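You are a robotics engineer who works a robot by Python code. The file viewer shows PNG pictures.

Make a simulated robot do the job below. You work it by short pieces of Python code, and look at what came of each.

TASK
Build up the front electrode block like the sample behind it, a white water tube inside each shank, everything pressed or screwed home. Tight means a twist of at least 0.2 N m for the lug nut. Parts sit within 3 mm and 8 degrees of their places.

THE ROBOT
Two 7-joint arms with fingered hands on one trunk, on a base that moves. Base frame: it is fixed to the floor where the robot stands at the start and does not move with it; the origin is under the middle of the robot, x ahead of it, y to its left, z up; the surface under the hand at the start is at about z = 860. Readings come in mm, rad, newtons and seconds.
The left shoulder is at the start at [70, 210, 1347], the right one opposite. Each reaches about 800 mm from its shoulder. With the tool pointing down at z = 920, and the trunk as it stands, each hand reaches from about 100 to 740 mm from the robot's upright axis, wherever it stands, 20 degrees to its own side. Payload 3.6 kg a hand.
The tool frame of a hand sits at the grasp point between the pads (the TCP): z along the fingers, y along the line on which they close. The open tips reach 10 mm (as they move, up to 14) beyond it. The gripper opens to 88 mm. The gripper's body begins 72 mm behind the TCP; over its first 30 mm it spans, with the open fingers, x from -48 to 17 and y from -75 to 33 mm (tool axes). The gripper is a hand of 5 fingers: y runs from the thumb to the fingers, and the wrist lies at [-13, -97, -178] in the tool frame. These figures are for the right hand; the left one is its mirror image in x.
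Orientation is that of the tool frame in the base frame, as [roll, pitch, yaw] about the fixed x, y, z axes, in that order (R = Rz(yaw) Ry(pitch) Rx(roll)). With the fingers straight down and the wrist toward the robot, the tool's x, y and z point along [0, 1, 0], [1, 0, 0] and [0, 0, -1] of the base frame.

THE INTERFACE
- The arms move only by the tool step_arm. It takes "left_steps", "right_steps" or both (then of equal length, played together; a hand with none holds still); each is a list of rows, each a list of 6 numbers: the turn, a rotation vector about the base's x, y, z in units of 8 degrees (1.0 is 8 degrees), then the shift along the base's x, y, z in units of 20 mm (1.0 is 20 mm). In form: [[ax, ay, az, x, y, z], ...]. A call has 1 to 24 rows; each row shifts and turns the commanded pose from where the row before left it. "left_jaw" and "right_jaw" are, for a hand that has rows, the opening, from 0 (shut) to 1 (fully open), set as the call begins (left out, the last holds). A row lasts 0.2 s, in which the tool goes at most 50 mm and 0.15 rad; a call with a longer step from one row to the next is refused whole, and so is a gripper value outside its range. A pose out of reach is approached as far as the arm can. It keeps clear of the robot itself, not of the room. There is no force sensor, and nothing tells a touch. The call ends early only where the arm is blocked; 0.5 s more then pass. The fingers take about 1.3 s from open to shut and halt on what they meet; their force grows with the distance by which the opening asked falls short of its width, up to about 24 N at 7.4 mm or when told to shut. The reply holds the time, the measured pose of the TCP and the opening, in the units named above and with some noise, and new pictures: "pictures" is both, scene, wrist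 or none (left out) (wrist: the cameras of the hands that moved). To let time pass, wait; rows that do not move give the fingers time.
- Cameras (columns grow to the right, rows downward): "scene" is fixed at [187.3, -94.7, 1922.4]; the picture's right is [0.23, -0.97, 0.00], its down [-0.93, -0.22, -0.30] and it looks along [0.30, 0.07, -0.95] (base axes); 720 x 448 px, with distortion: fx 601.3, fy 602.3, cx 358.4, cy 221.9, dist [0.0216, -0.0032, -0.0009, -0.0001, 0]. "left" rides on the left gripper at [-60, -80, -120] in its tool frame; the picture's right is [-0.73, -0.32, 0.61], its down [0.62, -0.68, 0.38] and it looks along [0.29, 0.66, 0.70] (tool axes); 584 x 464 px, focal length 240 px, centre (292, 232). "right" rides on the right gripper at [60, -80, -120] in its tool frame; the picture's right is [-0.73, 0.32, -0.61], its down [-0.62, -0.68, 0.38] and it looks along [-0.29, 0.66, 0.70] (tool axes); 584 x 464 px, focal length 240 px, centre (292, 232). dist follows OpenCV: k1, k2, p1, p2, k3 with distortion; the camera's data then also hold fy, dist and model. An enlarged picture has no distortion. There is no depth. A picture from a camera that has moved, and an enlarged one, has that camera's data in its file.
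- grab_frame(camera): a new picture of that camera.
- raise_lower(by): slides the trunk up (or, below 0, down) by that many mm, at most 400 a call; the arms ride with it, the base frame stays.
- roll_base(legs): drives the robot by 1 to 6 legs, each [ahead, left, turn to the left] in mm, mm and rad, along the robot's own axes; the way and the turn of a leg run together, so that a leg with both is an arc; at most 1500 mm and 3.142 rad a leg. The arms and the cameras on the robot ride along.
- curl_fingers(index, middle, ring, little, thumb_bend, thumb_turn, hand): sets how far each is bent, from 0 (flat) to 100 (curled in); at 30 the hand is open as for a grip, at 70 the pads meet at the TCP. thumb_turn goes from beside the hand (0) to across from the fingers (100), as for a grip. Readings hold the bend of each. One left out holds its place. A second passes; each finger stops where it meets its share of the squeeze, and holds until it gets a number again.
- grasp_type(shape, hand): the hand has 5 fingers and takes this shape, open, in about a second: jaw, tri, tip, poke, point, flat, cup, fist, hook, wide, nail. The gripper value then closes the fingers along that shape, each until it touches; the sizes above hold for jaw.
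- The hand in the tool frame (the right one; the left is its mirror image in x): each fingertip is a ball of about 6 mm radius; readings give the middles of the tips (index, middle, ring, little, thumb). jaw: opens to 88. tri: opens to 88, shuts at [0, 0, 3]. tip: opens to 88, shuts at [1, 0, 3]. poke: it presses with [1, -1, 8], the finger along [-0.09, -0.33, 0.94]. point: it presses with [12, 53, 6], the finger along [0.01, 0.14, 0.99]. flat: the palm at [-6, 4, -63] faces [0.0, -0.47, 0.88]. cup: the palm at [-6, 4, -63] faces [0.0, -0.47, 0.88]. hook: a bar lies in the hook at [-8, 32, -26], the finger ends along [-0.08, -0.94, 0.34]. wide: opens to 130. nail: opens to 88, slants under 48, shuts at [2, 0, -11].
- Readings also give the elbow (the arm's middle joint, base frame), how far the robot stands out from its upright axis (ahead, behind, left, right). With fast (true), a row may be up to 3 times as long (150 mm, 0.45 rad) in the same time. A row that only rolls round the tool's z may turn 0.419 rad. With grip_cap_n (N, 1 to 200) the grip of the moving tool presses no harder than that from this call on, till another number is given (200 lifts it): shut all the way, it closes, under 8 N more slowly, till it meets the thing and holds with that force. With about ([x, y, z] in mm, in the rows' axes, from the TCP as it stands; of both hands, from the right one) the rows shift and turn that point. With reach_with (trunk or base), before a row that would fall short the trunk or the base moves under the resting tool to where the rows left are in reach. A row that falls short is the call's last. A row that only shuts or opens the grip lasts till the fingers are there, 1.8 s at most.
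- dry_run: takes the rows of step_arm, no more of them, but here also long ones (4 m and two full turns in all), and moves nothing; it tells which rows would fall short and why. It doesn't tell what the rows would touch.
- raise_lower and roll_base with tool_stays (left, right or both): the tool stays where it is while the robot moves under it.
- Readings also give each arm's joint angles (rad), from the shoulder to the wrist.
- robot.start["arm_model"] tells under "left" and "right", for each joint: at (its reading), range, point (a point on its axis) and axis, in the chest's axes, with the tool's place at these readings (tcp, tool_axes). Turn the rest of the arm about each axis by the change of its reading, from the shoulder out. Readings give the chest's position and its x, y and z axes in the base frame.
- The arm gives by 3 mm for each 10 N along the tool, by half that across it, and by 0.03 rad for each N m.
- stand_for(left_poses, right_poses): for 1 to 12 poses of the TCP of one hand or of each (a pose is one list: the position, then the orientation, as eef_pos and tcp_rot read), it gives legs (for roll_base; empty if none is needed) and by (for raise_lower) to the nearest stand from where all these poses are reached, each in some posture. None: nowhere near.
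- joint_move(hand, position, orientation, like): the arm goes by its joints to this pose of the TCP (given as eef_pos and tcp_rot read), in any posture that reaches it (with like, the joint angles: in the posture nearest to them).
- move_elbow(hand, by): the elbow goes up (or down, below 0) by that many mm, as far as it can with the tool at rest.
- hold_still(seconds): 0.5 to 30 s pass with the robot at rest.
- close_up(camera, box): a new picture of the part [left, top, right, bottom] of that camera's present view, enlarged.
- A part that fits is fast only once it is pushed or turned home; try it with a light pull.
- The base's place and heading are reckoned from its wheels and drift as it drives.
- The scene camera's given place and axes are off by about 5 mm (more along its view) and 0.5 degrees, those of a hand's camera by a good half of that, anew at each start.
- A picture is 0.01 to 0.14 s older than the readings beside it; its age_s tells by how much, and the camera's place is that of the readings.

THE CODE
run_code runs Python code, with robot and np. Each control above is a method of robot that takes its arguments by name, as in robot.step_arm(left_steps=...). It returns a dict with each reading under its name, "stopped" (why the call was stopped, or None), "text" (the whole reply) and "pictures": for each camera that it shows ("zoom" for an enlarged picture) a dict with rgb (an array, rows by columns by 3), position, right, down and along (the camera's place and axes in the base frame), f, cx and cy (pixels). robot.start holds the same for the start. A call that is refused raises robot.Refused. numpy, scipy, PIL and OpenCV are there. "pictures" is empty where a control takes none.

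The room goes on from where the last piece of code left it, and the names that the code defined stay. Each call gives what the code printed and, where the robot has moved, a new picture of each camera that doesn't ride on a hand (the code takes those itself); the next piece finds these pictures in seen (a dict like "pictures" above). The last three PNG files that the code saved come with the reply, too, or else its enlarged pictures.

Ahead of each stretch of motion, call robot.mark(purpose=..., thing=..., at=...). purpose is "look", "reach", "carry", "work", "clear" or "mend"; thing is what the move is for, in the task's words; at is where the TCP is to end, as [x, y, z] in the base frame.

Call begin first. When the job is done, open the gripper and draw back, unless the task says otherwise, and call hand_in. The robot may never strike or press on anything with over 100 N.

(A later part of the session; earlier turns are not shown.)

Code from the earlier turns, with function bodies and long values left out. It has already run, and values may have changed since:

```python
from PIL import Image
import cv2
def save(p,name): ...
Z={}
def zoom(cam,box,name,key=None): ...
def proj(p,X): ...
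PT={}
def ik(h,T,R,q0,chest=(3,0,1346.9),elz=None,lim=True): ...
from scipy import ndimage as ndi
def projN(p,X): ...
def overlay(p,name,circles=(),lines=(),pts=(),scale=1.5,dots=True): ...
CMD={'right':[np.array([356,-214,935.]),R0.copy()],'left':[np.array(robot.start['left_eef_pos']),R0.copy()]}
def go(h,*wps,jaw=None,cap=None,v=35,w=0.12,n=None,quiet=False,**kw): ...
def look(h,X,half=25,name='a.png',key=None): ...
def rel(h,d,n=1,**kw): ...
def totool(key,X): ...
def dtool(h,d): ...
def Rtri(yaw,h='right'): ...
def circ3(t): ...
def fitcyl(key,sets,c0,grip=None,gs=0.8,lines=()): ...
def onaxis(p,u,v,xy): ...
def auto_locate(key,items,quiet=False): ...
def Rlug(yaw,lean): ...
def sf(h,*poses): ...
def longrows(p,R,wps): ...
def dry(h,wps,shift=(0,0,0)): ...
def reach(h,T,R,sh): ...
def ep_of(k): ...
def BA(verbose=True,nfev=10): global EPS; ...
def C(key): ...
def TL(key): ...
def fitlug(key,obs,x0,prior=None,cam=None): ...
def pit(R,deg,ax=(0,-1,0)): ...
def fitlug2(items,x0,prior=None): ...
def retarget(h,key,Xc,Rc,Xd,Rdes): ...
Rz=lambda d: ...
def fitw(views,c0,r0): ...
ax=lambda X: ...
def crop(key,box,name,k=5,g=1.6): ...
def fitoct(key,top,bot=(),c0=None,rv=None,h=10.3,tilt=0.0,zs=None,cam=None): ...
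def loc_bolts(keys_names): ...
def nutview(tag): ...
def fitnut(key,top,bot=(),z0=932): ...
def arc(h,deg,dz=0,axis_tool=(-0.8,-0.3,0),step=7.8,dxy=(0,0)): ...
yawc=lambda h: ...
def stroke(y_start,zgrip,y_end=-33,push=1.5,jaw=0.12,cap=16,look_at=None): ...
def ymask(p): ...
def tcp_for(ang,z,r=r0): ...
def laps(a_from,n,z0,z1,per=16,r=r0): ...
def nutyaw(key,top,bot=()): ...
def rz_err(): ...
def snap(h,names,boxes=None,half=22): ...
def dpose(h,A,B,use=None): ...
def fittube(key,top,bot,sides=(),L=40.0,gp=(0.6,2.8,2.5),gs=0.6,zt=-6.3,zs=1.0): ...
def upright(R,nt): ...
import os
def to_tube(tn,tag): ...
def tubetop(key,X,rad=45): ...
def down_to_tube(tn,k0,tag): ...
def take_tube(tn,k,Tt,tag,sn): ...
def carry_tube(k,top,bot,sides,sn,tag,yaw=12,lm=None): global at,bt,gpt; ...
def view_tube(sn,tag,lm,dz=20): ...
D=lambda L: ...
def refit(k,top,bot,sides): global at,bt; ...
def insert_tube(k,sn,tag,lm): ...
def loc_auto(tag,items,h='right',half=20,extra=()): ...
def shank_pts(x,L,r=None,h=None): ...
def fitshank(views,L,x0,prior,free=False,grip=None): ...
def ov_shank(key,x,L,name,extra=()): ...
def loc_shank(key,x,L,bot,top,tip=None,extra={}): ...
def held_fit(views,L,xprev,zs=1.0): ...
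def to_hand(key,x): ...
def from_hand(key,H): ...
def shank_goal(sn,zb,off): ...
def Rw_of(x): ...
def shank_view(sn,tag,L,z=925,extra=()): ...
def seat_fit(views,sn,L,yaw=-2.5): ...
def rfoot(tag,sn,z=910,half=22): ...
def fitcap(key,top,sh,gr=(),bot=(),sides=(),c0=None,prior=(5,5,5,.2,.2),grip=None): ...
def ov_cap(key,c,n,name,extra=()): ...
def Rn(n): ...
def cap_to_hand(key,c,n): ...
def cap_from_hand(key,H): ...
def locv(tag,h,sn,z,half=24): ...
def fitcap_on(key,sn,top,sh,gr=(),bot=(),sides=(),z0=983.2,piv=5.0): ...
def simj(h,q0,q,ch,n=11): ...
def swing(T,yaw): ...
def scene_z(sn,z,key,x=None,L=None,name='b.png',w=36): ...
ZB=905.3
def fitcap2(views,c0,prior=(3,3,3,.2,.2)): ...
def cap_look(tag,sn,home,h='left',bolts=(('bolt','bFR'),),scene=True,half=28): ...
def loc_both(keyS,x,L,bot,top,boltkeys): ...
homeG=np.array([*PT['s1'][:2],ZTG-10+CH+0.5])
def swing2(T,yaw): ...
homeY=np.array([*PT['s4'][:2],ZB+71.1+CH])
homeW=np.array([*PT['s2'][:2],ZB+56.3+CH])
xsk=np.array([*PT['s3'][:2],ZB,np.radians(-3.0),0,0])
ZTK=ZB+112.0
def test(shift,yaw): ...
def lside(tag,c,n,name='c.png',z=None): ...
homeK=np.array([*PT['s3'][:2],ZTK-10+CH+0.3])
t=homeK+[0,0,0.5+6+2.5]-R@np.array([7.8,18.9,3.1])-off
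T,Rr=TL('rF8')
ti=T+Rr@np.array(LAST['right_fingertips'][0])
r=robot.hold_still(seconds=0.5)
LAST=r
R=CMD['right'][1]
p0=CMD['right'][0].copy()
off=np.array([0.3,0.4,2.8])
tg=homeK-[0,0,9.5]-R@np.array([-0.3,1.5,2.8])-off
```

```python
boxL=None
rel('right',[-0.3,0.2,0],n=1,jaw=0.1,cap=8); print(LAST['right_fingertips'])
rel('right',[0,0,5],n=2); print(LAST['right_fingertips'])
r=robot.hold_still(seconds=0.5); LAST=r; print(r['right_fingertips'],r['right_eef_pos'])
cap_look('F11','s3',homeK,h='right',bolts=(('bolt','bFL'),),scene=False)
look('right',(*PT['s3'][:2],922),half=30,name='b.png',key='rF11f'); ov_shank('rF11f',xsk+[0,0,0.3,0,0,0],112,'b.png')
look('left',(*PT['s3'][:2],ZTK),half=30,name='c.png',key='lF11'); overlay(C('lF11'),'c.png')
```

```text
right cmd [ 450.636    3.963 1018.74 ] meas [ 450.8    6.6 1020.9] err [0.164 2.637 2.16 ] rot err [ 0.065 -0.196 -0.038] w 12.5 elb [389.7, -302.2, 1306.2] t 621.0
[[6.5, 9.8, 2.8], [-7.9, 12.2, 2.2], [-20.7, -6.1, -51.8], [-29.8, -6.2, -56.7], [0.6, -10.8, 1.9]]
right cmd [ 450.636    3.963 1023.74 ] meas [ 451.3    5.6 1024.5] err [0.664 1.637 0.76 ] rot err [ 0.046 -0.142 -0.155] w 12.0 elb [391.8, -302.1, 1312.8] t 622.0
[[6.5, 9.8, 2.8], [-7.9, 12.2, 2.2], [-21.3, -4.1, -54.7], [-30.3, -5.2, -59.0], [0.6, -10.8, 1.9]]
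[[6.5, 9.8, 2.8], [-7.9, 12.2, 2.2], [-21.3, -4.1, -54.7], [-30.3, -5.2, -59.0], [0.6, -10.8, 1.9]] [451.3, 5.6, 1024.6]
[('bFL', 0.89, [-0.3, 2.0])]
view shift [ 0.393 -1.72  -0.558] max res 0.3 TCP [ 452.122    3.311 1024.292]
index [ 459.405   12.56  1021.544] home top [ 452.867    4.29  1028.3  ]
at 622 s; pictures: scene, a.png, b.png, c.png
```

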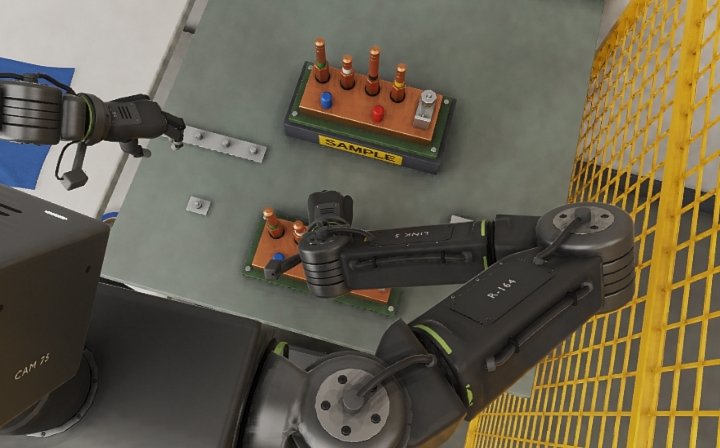

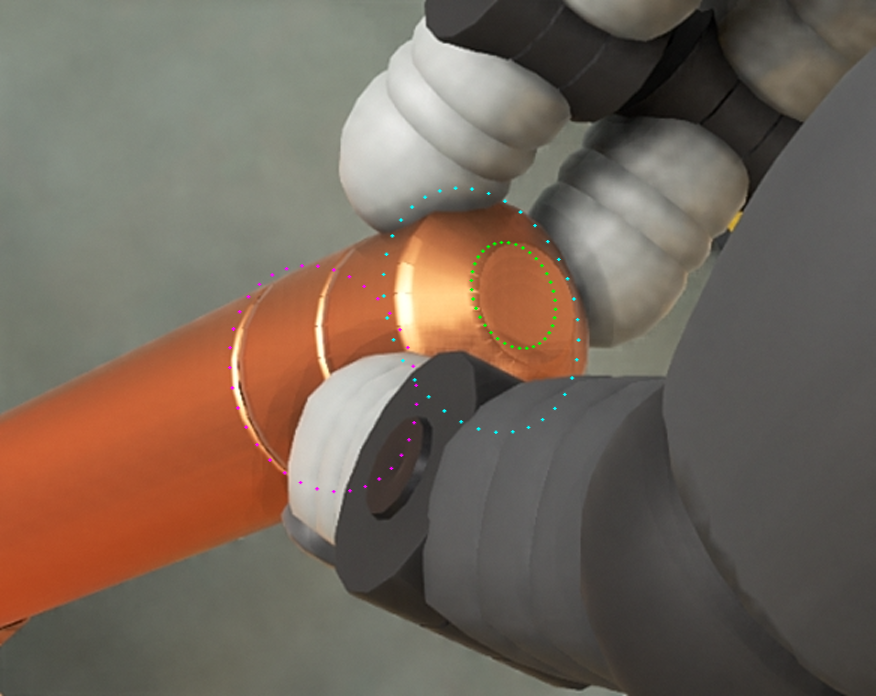

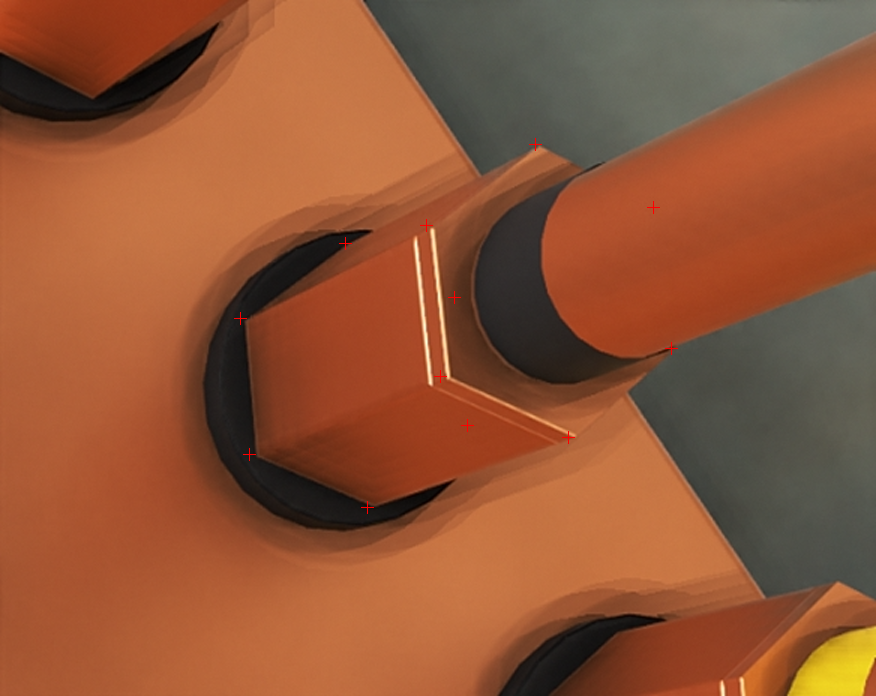

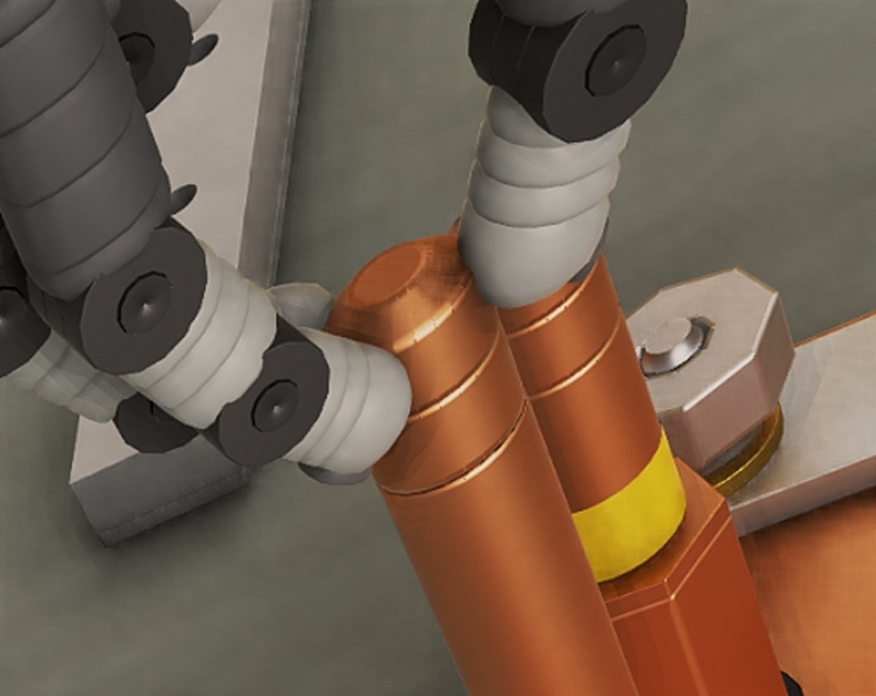

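```python
robot.mark(purpose='clear',thing='copper cap on the black shank',at=[585,-85,1075])
p0=CMD['right'][0].copy()
go('right',p0,n=1,jaw=0.4,cap=12); print(LAST['right_fingertips'])
cap_look('F12','s3',homeK,h='right',bolts=(('bolt','bFL'),),scene=False)
look('left',(*PT['s3'][:2],ZTK),half=30,name='c.png',key='lF12'); overlay(C('lF12'),'c.png')
ch=np.array(LAST['chest position']); q0=np.array(LAST['right_joint angles'])
def swing3(T,yaw):
    R=Rtri(yaw); qq=q0.copy(); out=[]
    for elz in (1400,1370,1340,1310,1280,1250):
        qq,e,el=ik('right',np.array(T,float),R,qq,chest=ch,elz=elz); out.append((int(el[0]),int(el[1]),int(el[2])))
    return out
for T,yaw in (((470,4,1052),16),((530,-25,1065),5),((585,-85,1075),-10)): print(T,swing3(T,yaw))
wpE=[(p0+[2,0,26],CMD['right'][1]),(np.array([520,-15,1064.]),Rtri(8)),(np.array([585,-85,1075.]),Rtri(-10))]
print(dry('right',wpE))
```

```text
right cmd [ 450.636    3.963 1023.74 ] meas [ 450.8    3.9 1026.7] err [ 0.164 -0.063  2.96 ] rot err [ 0.028 -0.087  0.015] w 34.5 elb [391.9, -303.4, 1312.6] t 624.1
[[7.7, 23.2, 2.9], [-7.5, 22.8, 3.1], [-21.7, -6.7, -47.5], [-31.3, -5.6, -53.3], [0.1, -23.8, 2.6]]
[('bFL', 0.89, [0.3, 0.4])]
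view shift [-0.263 -0.324 -0.158] max res 0.1 TCP [ 451.357    2.467 1025.959]
index [ 470.941   17.184 1023.54 ] home top [ 452.867    4.29  1028.3  ]
(470, 4, 1052) [(443, -255, 1399), (425, -279, 1370), (405, -297, 1340), (383, -310, 1310), (359, -317, 1280), (333, -318, 1250)]
(530, -25, 1065) [(424, -284, 1399), (408, -301, 1370), (392, -312, 1340), (374, -318, 1310), (356, -320, 1280), (337, -317, 1252)]
(585, -85, 1075) [(402, -310, 1399), (388, -322, 1370), (374, -329, 1340), (359, -331, 1310), (344, -328, 1280), (342, -328, 1276)]
['every row is in reach']
at 624 s; pictures: scene, a.png, c.png
```

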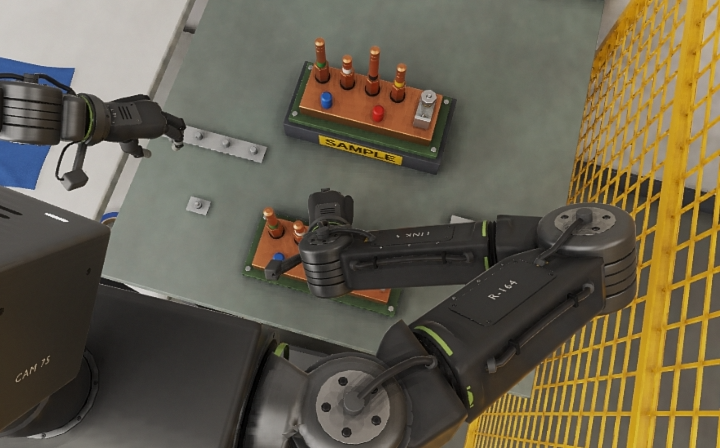

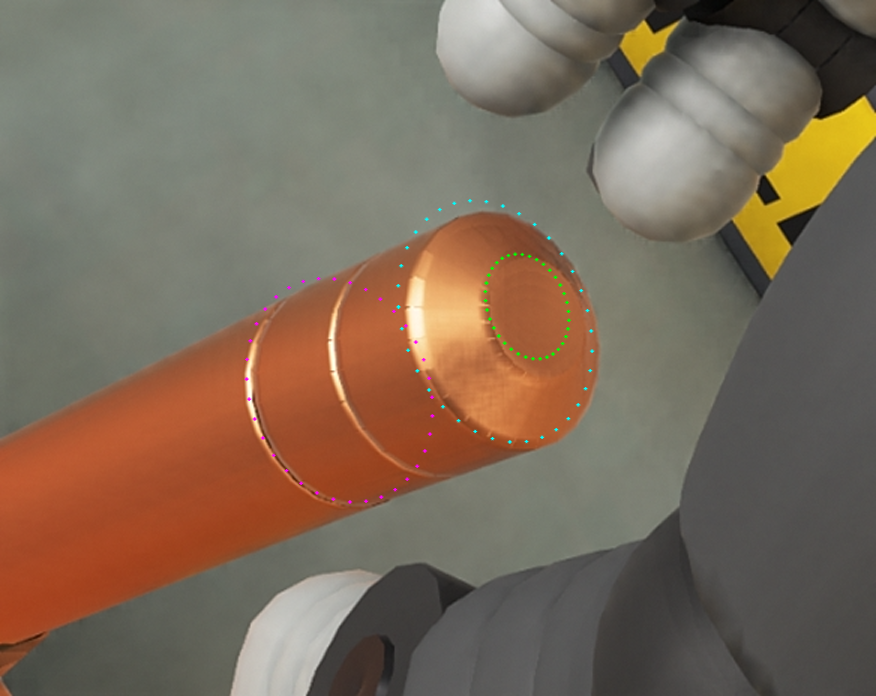

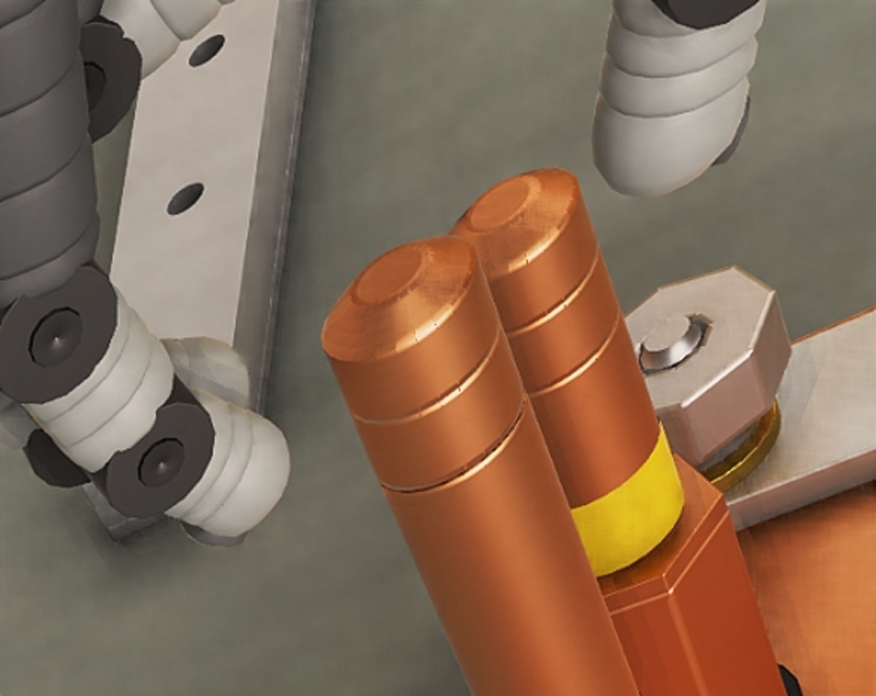

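```python
def seam(h,X,half=12):
    try:
        z=look(h,X,half=half,name='x.png'); im=np.asarray(z['rgb']).astype(np.uint8)
        u=proj(z,X); H,W=im.shape[:2]; x0=int(np.clip(u[0]-150,0,W-300)); y0=int(np.clip(u[1]-150,0,H-300))
        return cv2.resize(np.ascontiguousarray(im[y0:y0+300,x0:x0+300]),(400,400),interpolation=cv2.INTER_CUBIC)
    except Exception as e:
        print(h,X,e); return np.zeros((400,400,3),np.uint8)
S={'g':(*PT['s1'][:2],ZB+86.5),'w':(*PT['s2'][:2],ZB+56.3),'k':(*PT['s3'][:2],ZB+102),'y':(*PT['s4'][:2],ZB+71.1)}
rows=[np.hstack([seam(h,np.array(S[k])) for k in 'gwky']) for h in ('right','left')]
Image.fromarray(np.vstack(rows)).save('a.png')
rows=[np.hstack([seam(h,PT[k]-[0,0,20.7]) for k in ('Sg','Sw','Sk','Sy')]) for h in ('right','left')]
Image.fromarray(np.vstack(rows)).save('b.png'); os.remove('x.png')
```

```text
at 624 s; pictures: a.png, b.png
```

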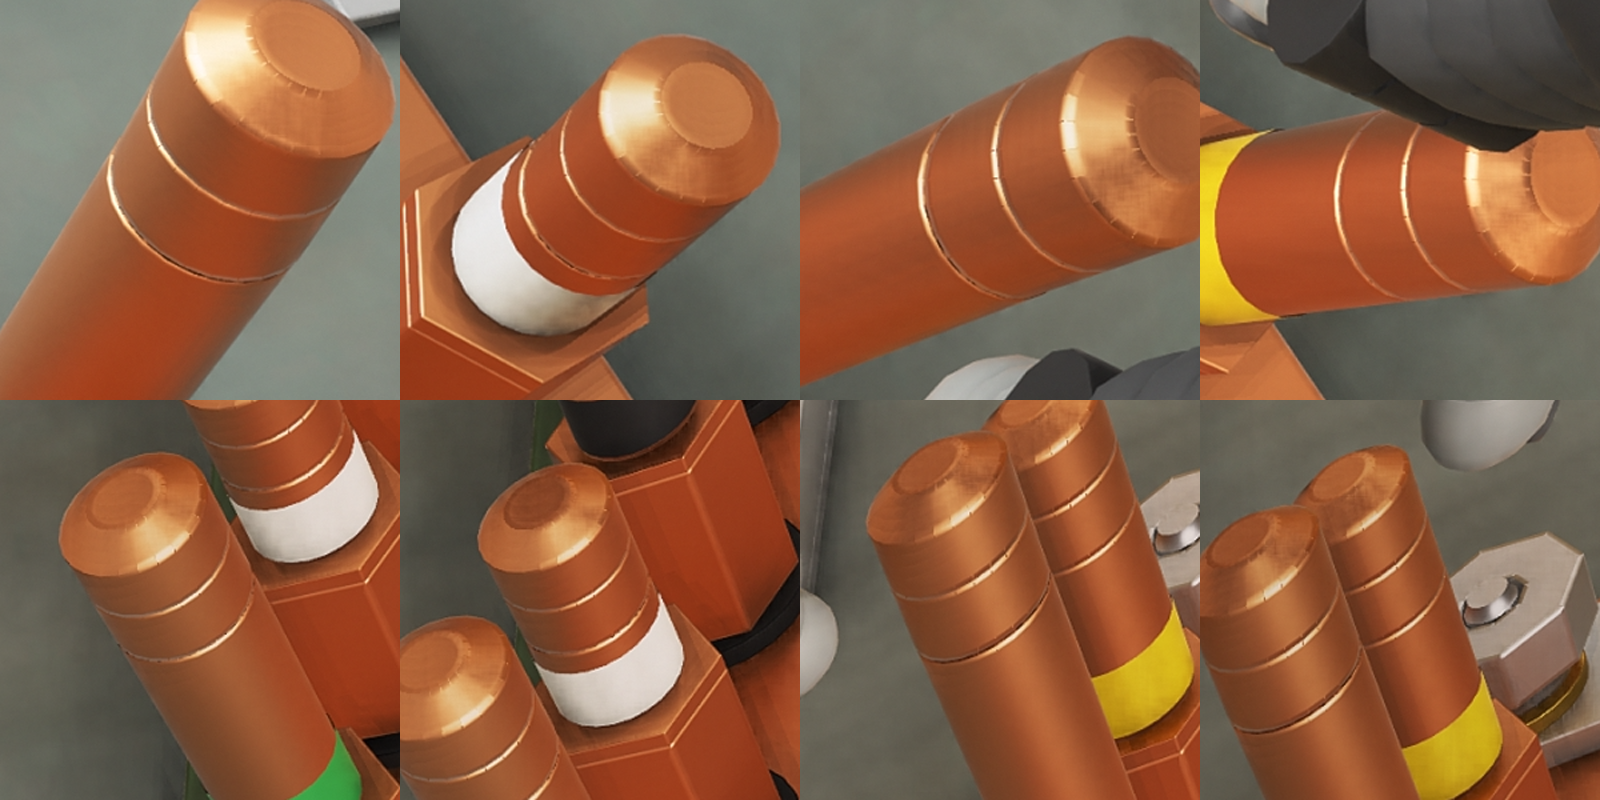

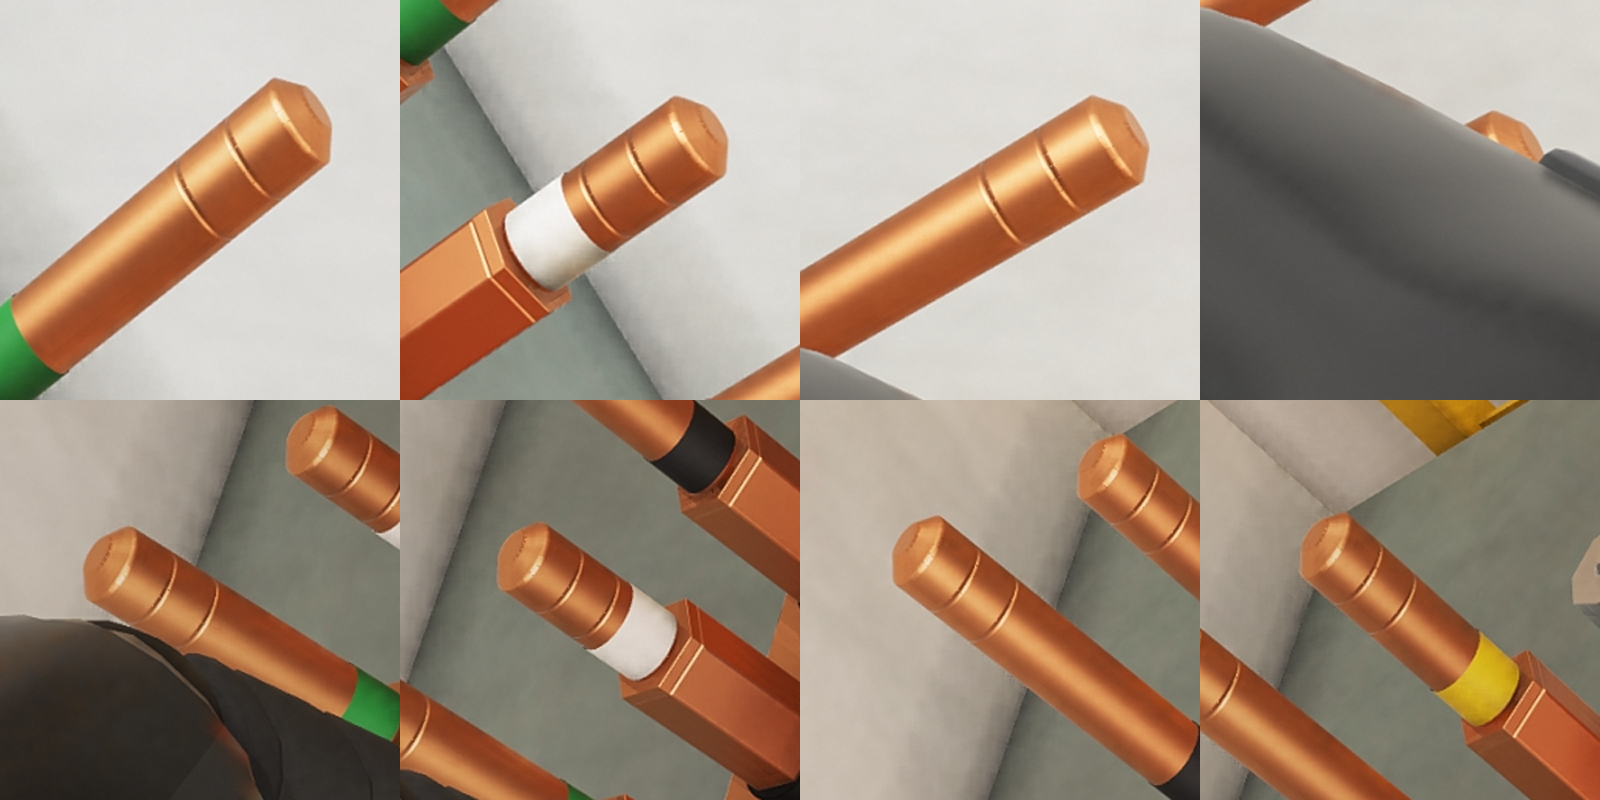

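```python
def unwrap(key,sn,zs,azs,r=8.0):
    p=C(key); im=np.asarray(Z[key]['rgb']).astype(np.float32).mean(2); c=PT[sn][:2]
    a0=np.arctan2(*(p['position'][:2]-c)[::-1]); A,Zz=np.meshgrid(a0+np.radians(azs),zs)
    X=np.stack([c[0]+r*np.cos(A),c[1]+r*np.sin(A),Zz],-1).reshape(-1,3); U=projN(p,X)
    return ndi.map_coordinates(im,[U[:,1]-0.5,U[:,0]-0.5],order=1).reshape(A.shape),np.degrees(a0)
def lines(key,sn,z0,azs=np.arange(-60,61,2)):
    zs=z0+np.arange(-3,13,0.02); M,a0=unwrap(key,sn,zs,azs)
    Hh=ndi.gaussian_filter(M,(3,1))-ndi.gaussian_filter(M,(30,1)); out=[]
    for j in range(0,len(azs),10):
        col=Hh[:,max(0,j-1):j+2].mean(1); i1=np.argmax(col[:300]); i2=400+np.argmax(col[400:])
        out.append(round(float(zs[i2]-zs[i1]),2) if col[i1]>3 and col[i2]>3 else None)
    return int(a0),out,M
ims=[]
for sn,z0,keys in (('s4',ZB+71.1,['lE13','lE14','lE15']),('s3',ZB+102,['rF8','rF9','rF10','rF11','rF12']),('s1',ZB+86.8,['rD10','rD11','rD12','rD13']),('s2',ZB+57,['rC11','rC12','rC13','rC14','rC15'])):
    row=[]
    for k in keys:
        a0,o,M=lines(k,sn,z0); print(sn,k,a0,o); row.append(cv2.resize(M[::-1],(240,300)))
    row+= [np.zeros((300,240),np.float32)]*(5-len(row)); ims.append(np.hstack(row))
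Image.fromarray(np.clip(np.vstack(ims)*1.3,0,255).astype(np.uint8)).save('a.png')
```

```text
s4 lE13 159 [9.36, 9.42, 9.44, 9.44, 9.42, 9.44, 9.5]
s4 lE14 167 [9.92, 9.92, 9.56, 9.54, 9.5, 9.48, 9.62]
s4 lE15 168 [7.94, None, None, 9.46, 9.5, 9.5, 9.62]
s3 rF8 170 [8.46, 8.96, 9.36, 9.72, 10.12, 10.06, 10.94]
s3 rF9 170 [8.78, 8.92, 9.08, 9.18, 9.38, 9.64, 9.74]
s3 rF10 162 [8.42, 9.16, 9.32, 9.4, 9.6, 9.76, 9.02]
s3 rF11 163 [9.74, 9.9, 9.78, 9.72, 4.46, 7.4, 10.0]
s3 rF12 163 [9.78, 9.92, 9.76, 9.72, 9.62, 9.52, 9.4]
s1 rD10 175 [8.54, 8.68, 8.96, 9.18, 9.56, 9.88, 9.5]
s1 rD11 176 [None, 8.82, 9.06, 9.24, 9.6, 9.86, 9.46]
s1 rD12 168 [8.48, 9.02, 9.26, 9.48, 9.64, 9.9, 9.48]
s1 rD13 167 [None, 9.06, 9.3, 9.5, 5.24, 8.54, None]
s2 rC11 171 [7.72, 8.92, 9.32, 9.58, 9.9, 10.2, 10.4]
s2 rC12 171 [7.8, 8.88, 9.02, 9.24, 9.58, 9.88, 9.66]
s2 rC13 164 [8.12, 9.02, 9.24, 9.5, 9.72, 9.9, 13.2]
s2 rC14 164 [13.86, 9.08, 9.24, 9.44, 6.0, 8.96, 6.02]
s2 rC15 164 [9.36, 9.04, 9.24, 9.48, 9.62, 9.84, 9.1]
at 624 s; pictures: a.png
```

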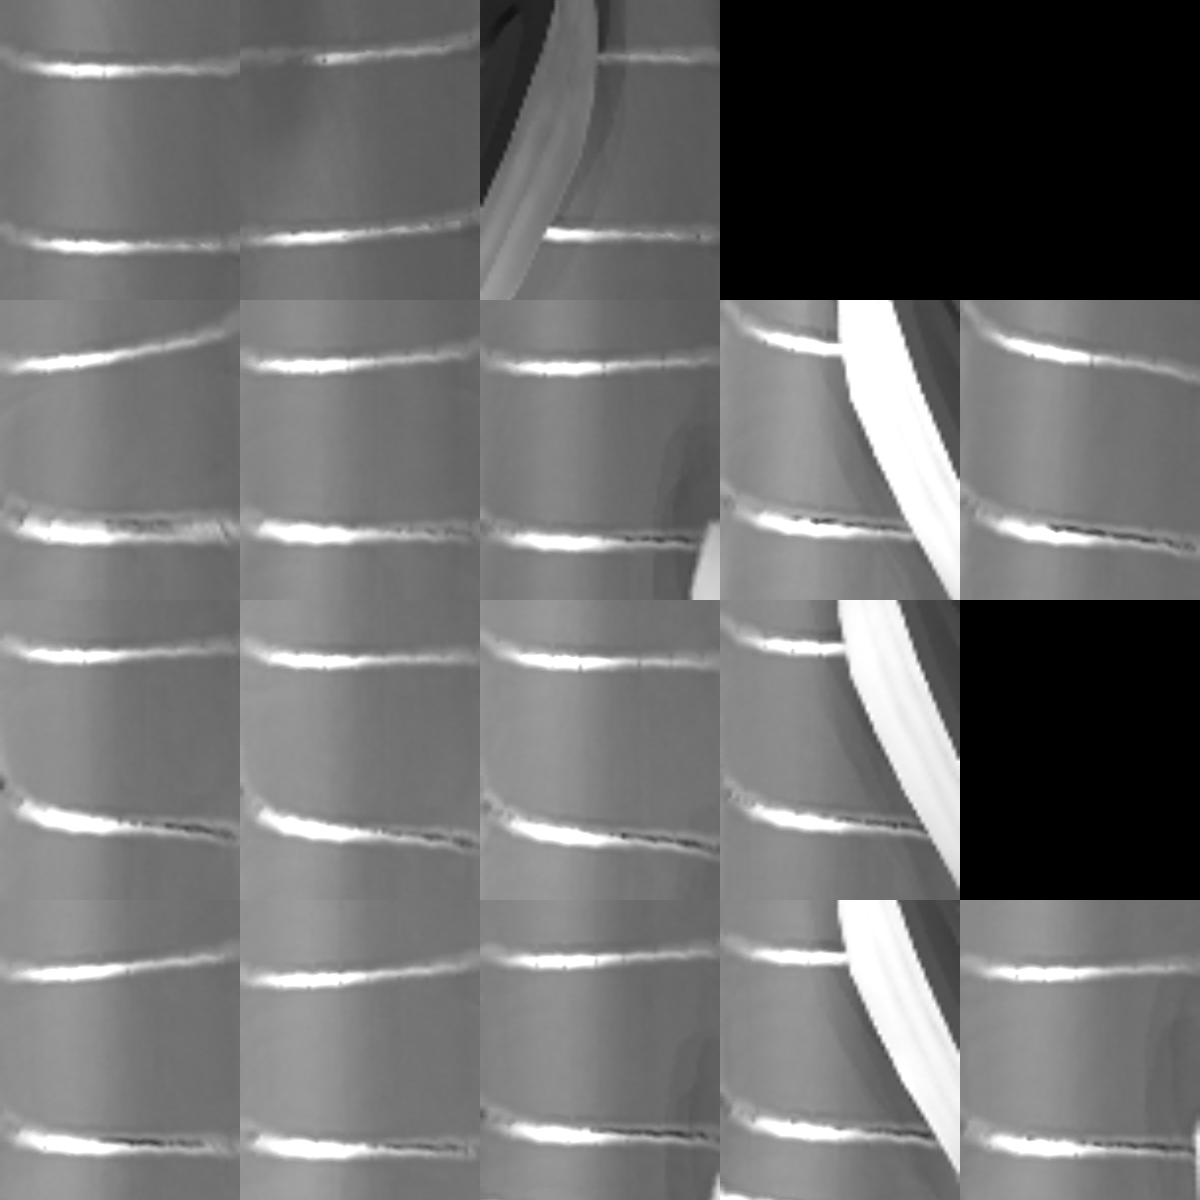

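```python
robot.mark(purpose='work',thing='press the copper cap home on the black shank',at=[438.5,-9,1034])
p0=CMD['right'][0].copy()
go('right',np.array([p0[0],p0[1],1038.5]),np.array([436.6,-9.5,1037.5]),v=12,jaw=0.3,cap=24); print(LAST['right_fingertips'])
cap_look('F13','s3',homeK,h='right',bolts=(('bolt','bFL'),),scene=False)
T,Rr=TL('rF13'); ti=T+Rr@np.array(LAST['right_fingertips'][0])
overlay(C('rF13'),'a.png',circles=[(homeK,3.5),(homeK-[0,0,3.1],8.15),(ti,6,C('rF13')['along']),((*PT['s3'][:2],ZTK-10+0.3),8.0)])
print(lines('rF13','s3',ZB+102)[:2])
```

```text
right cmd [ 436.6   -9.5 1037.5] meas [ 437.2   -9.  1040.4] err [0.6 0.5 2.9] rot err [ 0.065 -0.196 -0.038] w 24.4 elb [379.2, -316.0, 1320.6] t 625.3
[[7.4, 18.8, 3.2], [-7.7, 17.9, 2.8], [-21.7, -6.7, -47.5], [-31.4, -7.5, -52.2], [-0.8, -18.9, 2.7]]
[('bFL', 0.9, [-2.4, 1.9])]
view shift [ 2.376 -1.748 -0.221] max res 0.4 TCP [ 439.251   -9.615 1039.341]
index [ 454.769    3.409 1036.511] home top [ 452.867    4.29  1028.3  ]
(170, [None, 9.82, 9.76, 9.64, 9.6, 9.56, 9.6])
at 625 s; pictures: scene, a.png
```

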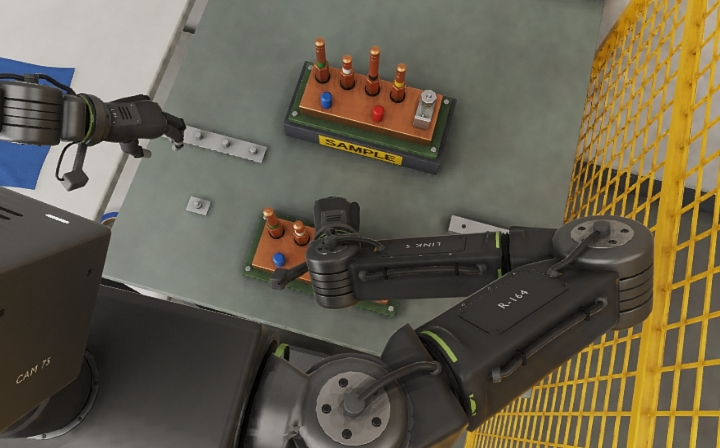

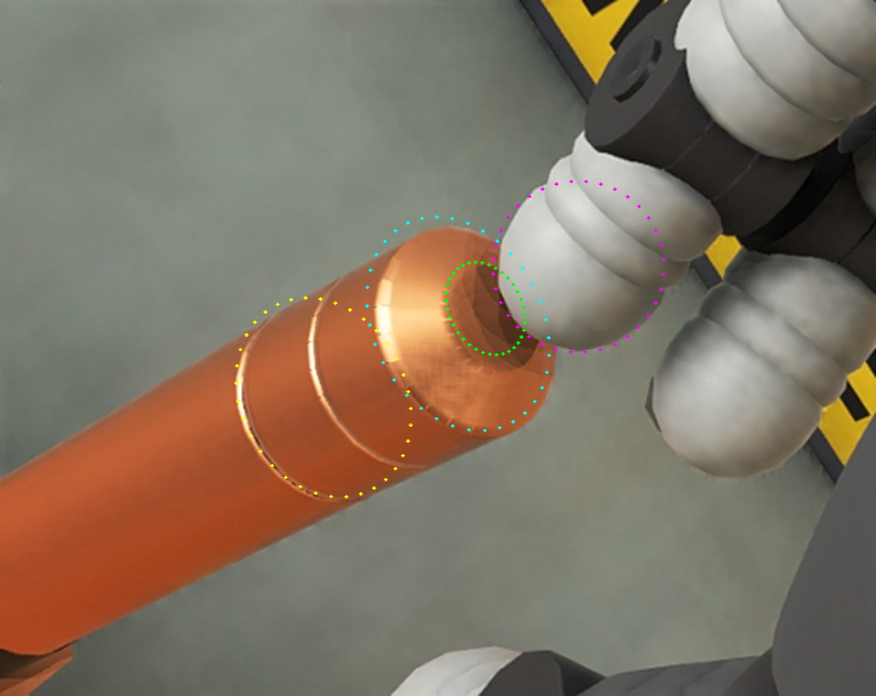

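```python
p0=CMD['right'][0].copy()
go('right',p0+[-1.0,0.3,-1.5],p0+[-0.3,0.3,-15.5],v=3.5,n=5)
r=robot.hold_still(seconds=0.5); LAST=r; print(r['right_fingertips'],r['right_eef_pos'])
cap_look('F14','s3',homeK,h='right',bolts=(('bolt','bFL'),),scene=False); print(lines('rF14','s3',ZB+102)[:2]); os.rename('a.png','b.png')
go('right',p0+[0,0.3,3],n=4)
cap_look('F15','s3',homeK,h='right',bolts=(('bolt','bFL'),),scene=False); print(lines('rF15','s3',ZB+102)[:2])
look('left',(*PT['s3'][:2],ZTK),half=30,name='c.png',key='lF15'); overlay(C('lF15'),'c.png')
```

```text
right cmd [ 436.3   -9.2 1022. ] meas [ 436.7   -7.6 1034.6] err [ 0.4  1.6 12.6] rot err [ 0.942 -1.348 -0.161] w 26.4 elb [376.9, -319.4, 1313.0] t 626.9
[[7.0, 17.6, 4.4], [-7.8, 19.2, 2.6], [-21.7, -6.7, -47.5], [-31.4, -7.5, -52.2], [-0.9, -20.1, 3.6]] [436.6, -6.8, 1036.8]
[('bFL', 0.9, [-1.1, 0.5])]
view shift [ 1.062 -0.497  0.025] max res 0.2 TCP [ 437.929   -8.971 1035.444]
index [ 452.616    3.279 1031.932] home top [ 452.867    4.29  1028.3  ]
(171, [None, 8.82, 9.04, 9.16, 9.3, 9.54, 9.14])
right cmd [ 436.6   -9.2 1040.5] meas [ 436.5   -8.7 1043.9] err [-0.1  0.5  3.4] rot err [-0.008 -0.16  -0.04 ] w 25.6 elb [379.4, -318.4, 1323.4] t 628.7
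[('bFL', 0.9, [-0.3, 0.5])]
view shift [ 0.315 -0.438 -0.105] max res 0.1 TCP [ 436.843   -9.695 1042.203]
index [ 453.358    4.24  1038.47 ] home top [ 452.867    4.29  1028.3  ]
(170, [9.22, 9.3, 9.4, 9.46, 9.6, 9.7, 9.44])
at 629 s; pictures: scene, b.png, a.png, c.png
```

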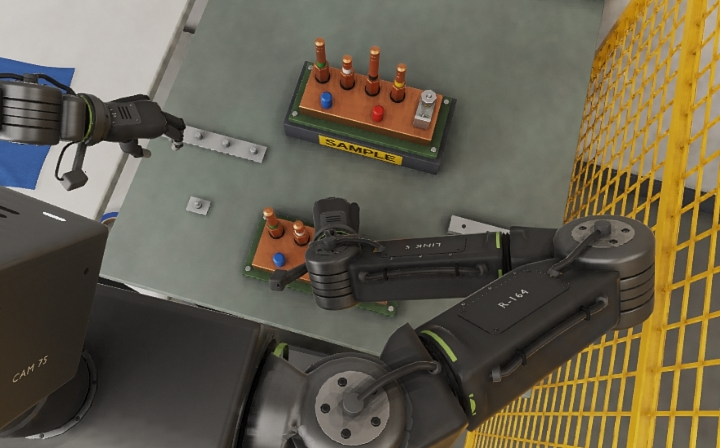

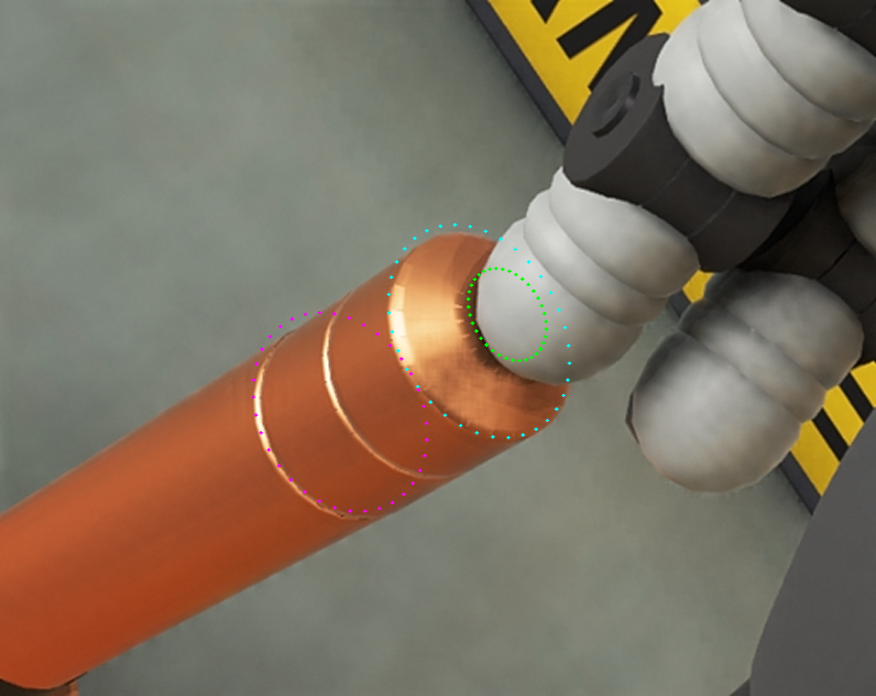

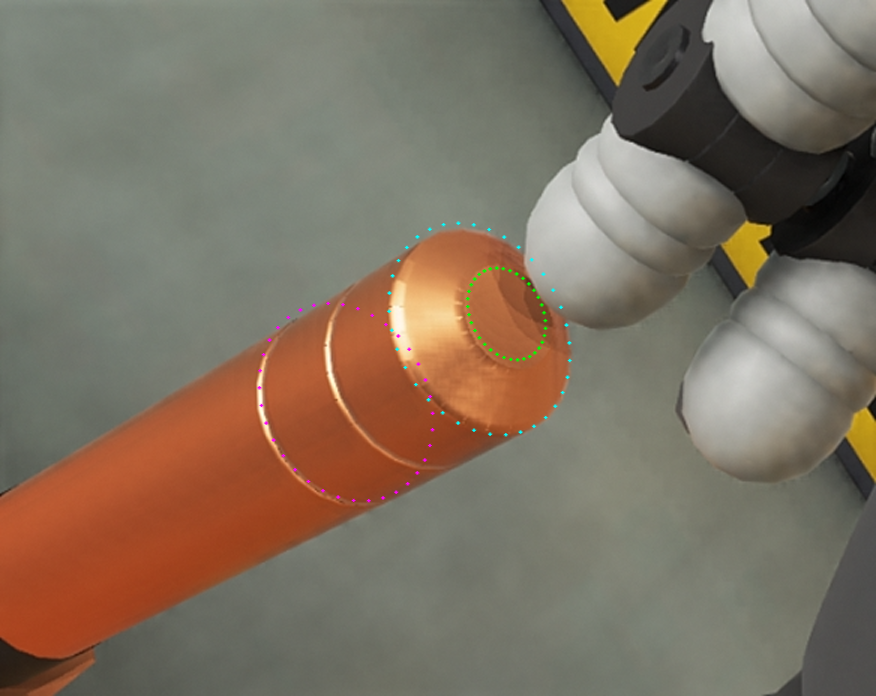

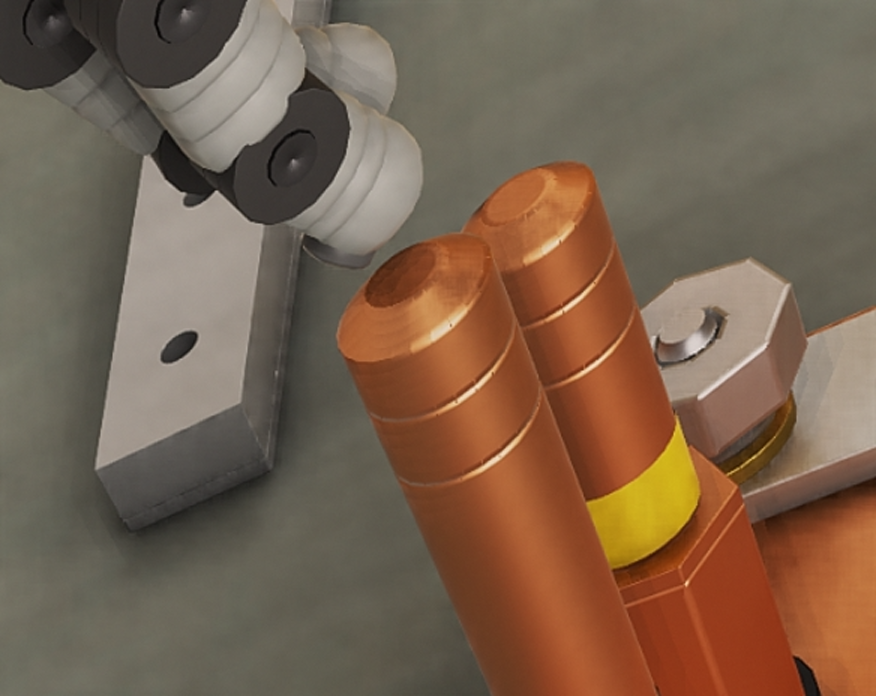

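```python
robot.mark(purpose='clear',thing='copper cap on the black shank',at=[585,-85,1080])
p0=CMD['right'][0].copy()
wpE=[(p0+[18,-2,14],CMD['right'][1]),(np.array([520,-25,1070.]),Rtri(6)),(np.array([585,-85,1080.]),Rtri(-10))]
d=dry('right',wpE); print(d)
if d==['every row is in reach']:
    go('right',*wpE,v=30,jaw=0.7); print(LAST['stands out'],LAST['right_width'],LAST['left_width'])
zoom('scene',[232,180,424,325],'a.png','sEnd1')
zoom('scene',[275,25,467,180],'b.png','sEnd2')
save(robot.grab_frame(camera='right')['pictures']['right'],'c.png')
```

```text
['every row is in reach']
right cmd [ 585.  -85. 1080.] meas [ 585.3  -85.4 1084.2] err [ 0.3 -0.4  4.2] rot err [ 0.095 -0.11   0.08 ] w 63.3 elb [379.3, -328.7, 1366.2] t 630.8
[537.0, 267.0, 551.0, 507.0] 63.3 32.0
at 631 s; pictures: scene, a.png, b.png, c.png
```

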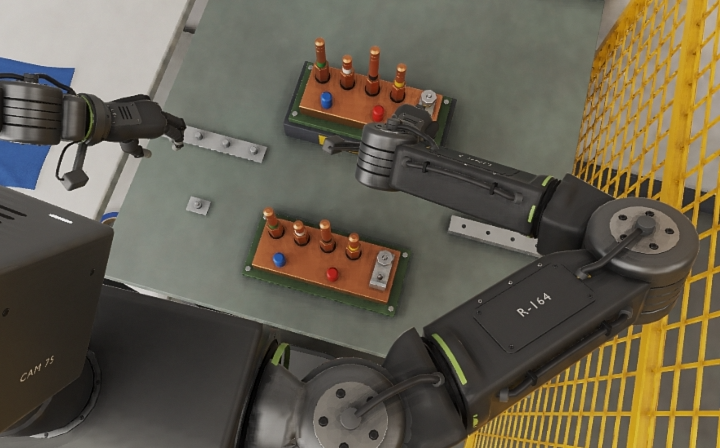

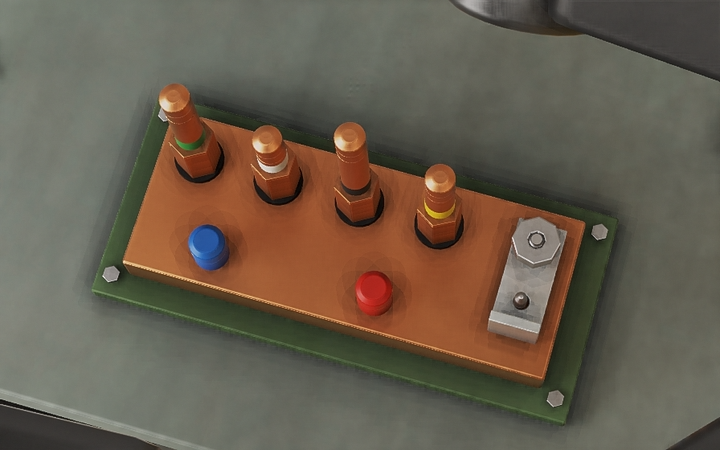

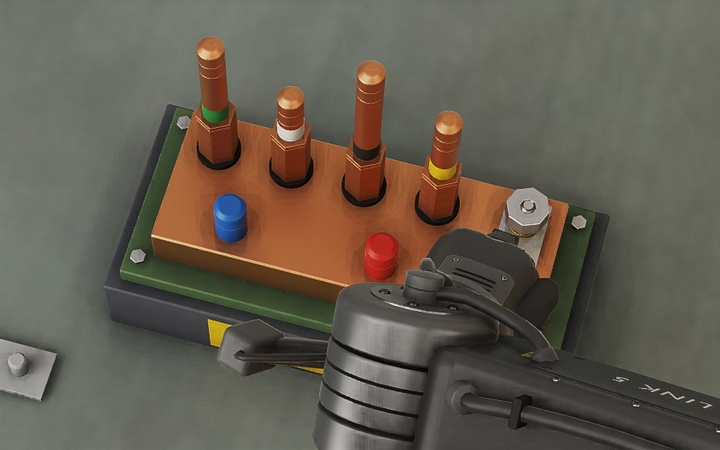

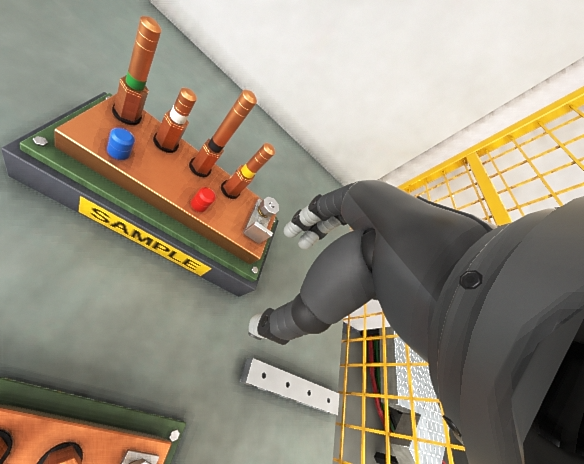

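```python
ims=[]
for h,X,hf in (('left',(430,-95,915),45),('left',(720,-108,965),45),('right',(720,-108,965),45)):
    z=look(h,X,half=hf,name='x.png'); ims.append(np.asarray(z['rgb']).astype(np.uint8))
z=look('left',(430,25,930),half=130,name='x.png',key='lEnd'); ims.append(np.asarray(z['rgb']).astype(np.uint8))
Image.fromarray(np.vstack([np.hstack(ims[:2]),np.hstack(ims[2:])])).save('a.png'); os.remove('x.png')
# sample parts carried over to the front block by the bolts
A=np.array([PT[k] for k in ('SbFL','SbFR','SbBR','SbBL')]); Bm=np.array([PT[k] for k in ('bFL','bFR','bBR','bBL')])
a=A[:,:2]-A[:,:2].mean(0); b=Bm[:,:2]-Bm[:,:2].mean(0); th=np.arctan2((a[:,0]*b[:,1]-a[:,1]*b[:,0]).sum(),(a*b).sum())
def carry(X): return Rz(np.degrees(th))@(np.array(X)-A.mean(0))+Bm.mean(0)
mine={'Sg':homeG,'Sw':homeW,'Sk':homeK,'Sy':homeY,'Sblue':PT['bluetop'],'Sred':PT['redtop'],'Snut':PT['stud']}
print(np.degrees(th))
for k,v in mine.items(): print(k,carry(PT[k]).round(1),np.round(v,1))
overlay(C('sEnd1'),'b.png',circles=[(carry(PT[k]),4) for k in mine])
overlay(C('sEnd2'),'c.png',circles=[(PT[k],4) for k in list(mine)+['SbFL','SbBL','SbBR']])
```

```text
0.05098313152990259
Sg [ 456.1   97.7 1013.5] [ 457.2   98.3 1013. ]
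Sw [455.4  51.3 982.5] [455.2  51.2 982.3]
Sk [ 452.6    4.6 1028.3] [ 452.9    4.3 1028.3]
Sy [450.8 -41.9 997.4] [451.  -42.4 997.1]
Sblue [406.1  77.2 927.9] [406.3  77.5 929. ]
Sred [402.  -17.  926.9] [402.1 -17.2 929. ]
Snut [448.9 -97.3 928.1] [448.6 -97.5 929. ]
at 631 s; pictures: a.png, b.png, c.png
```

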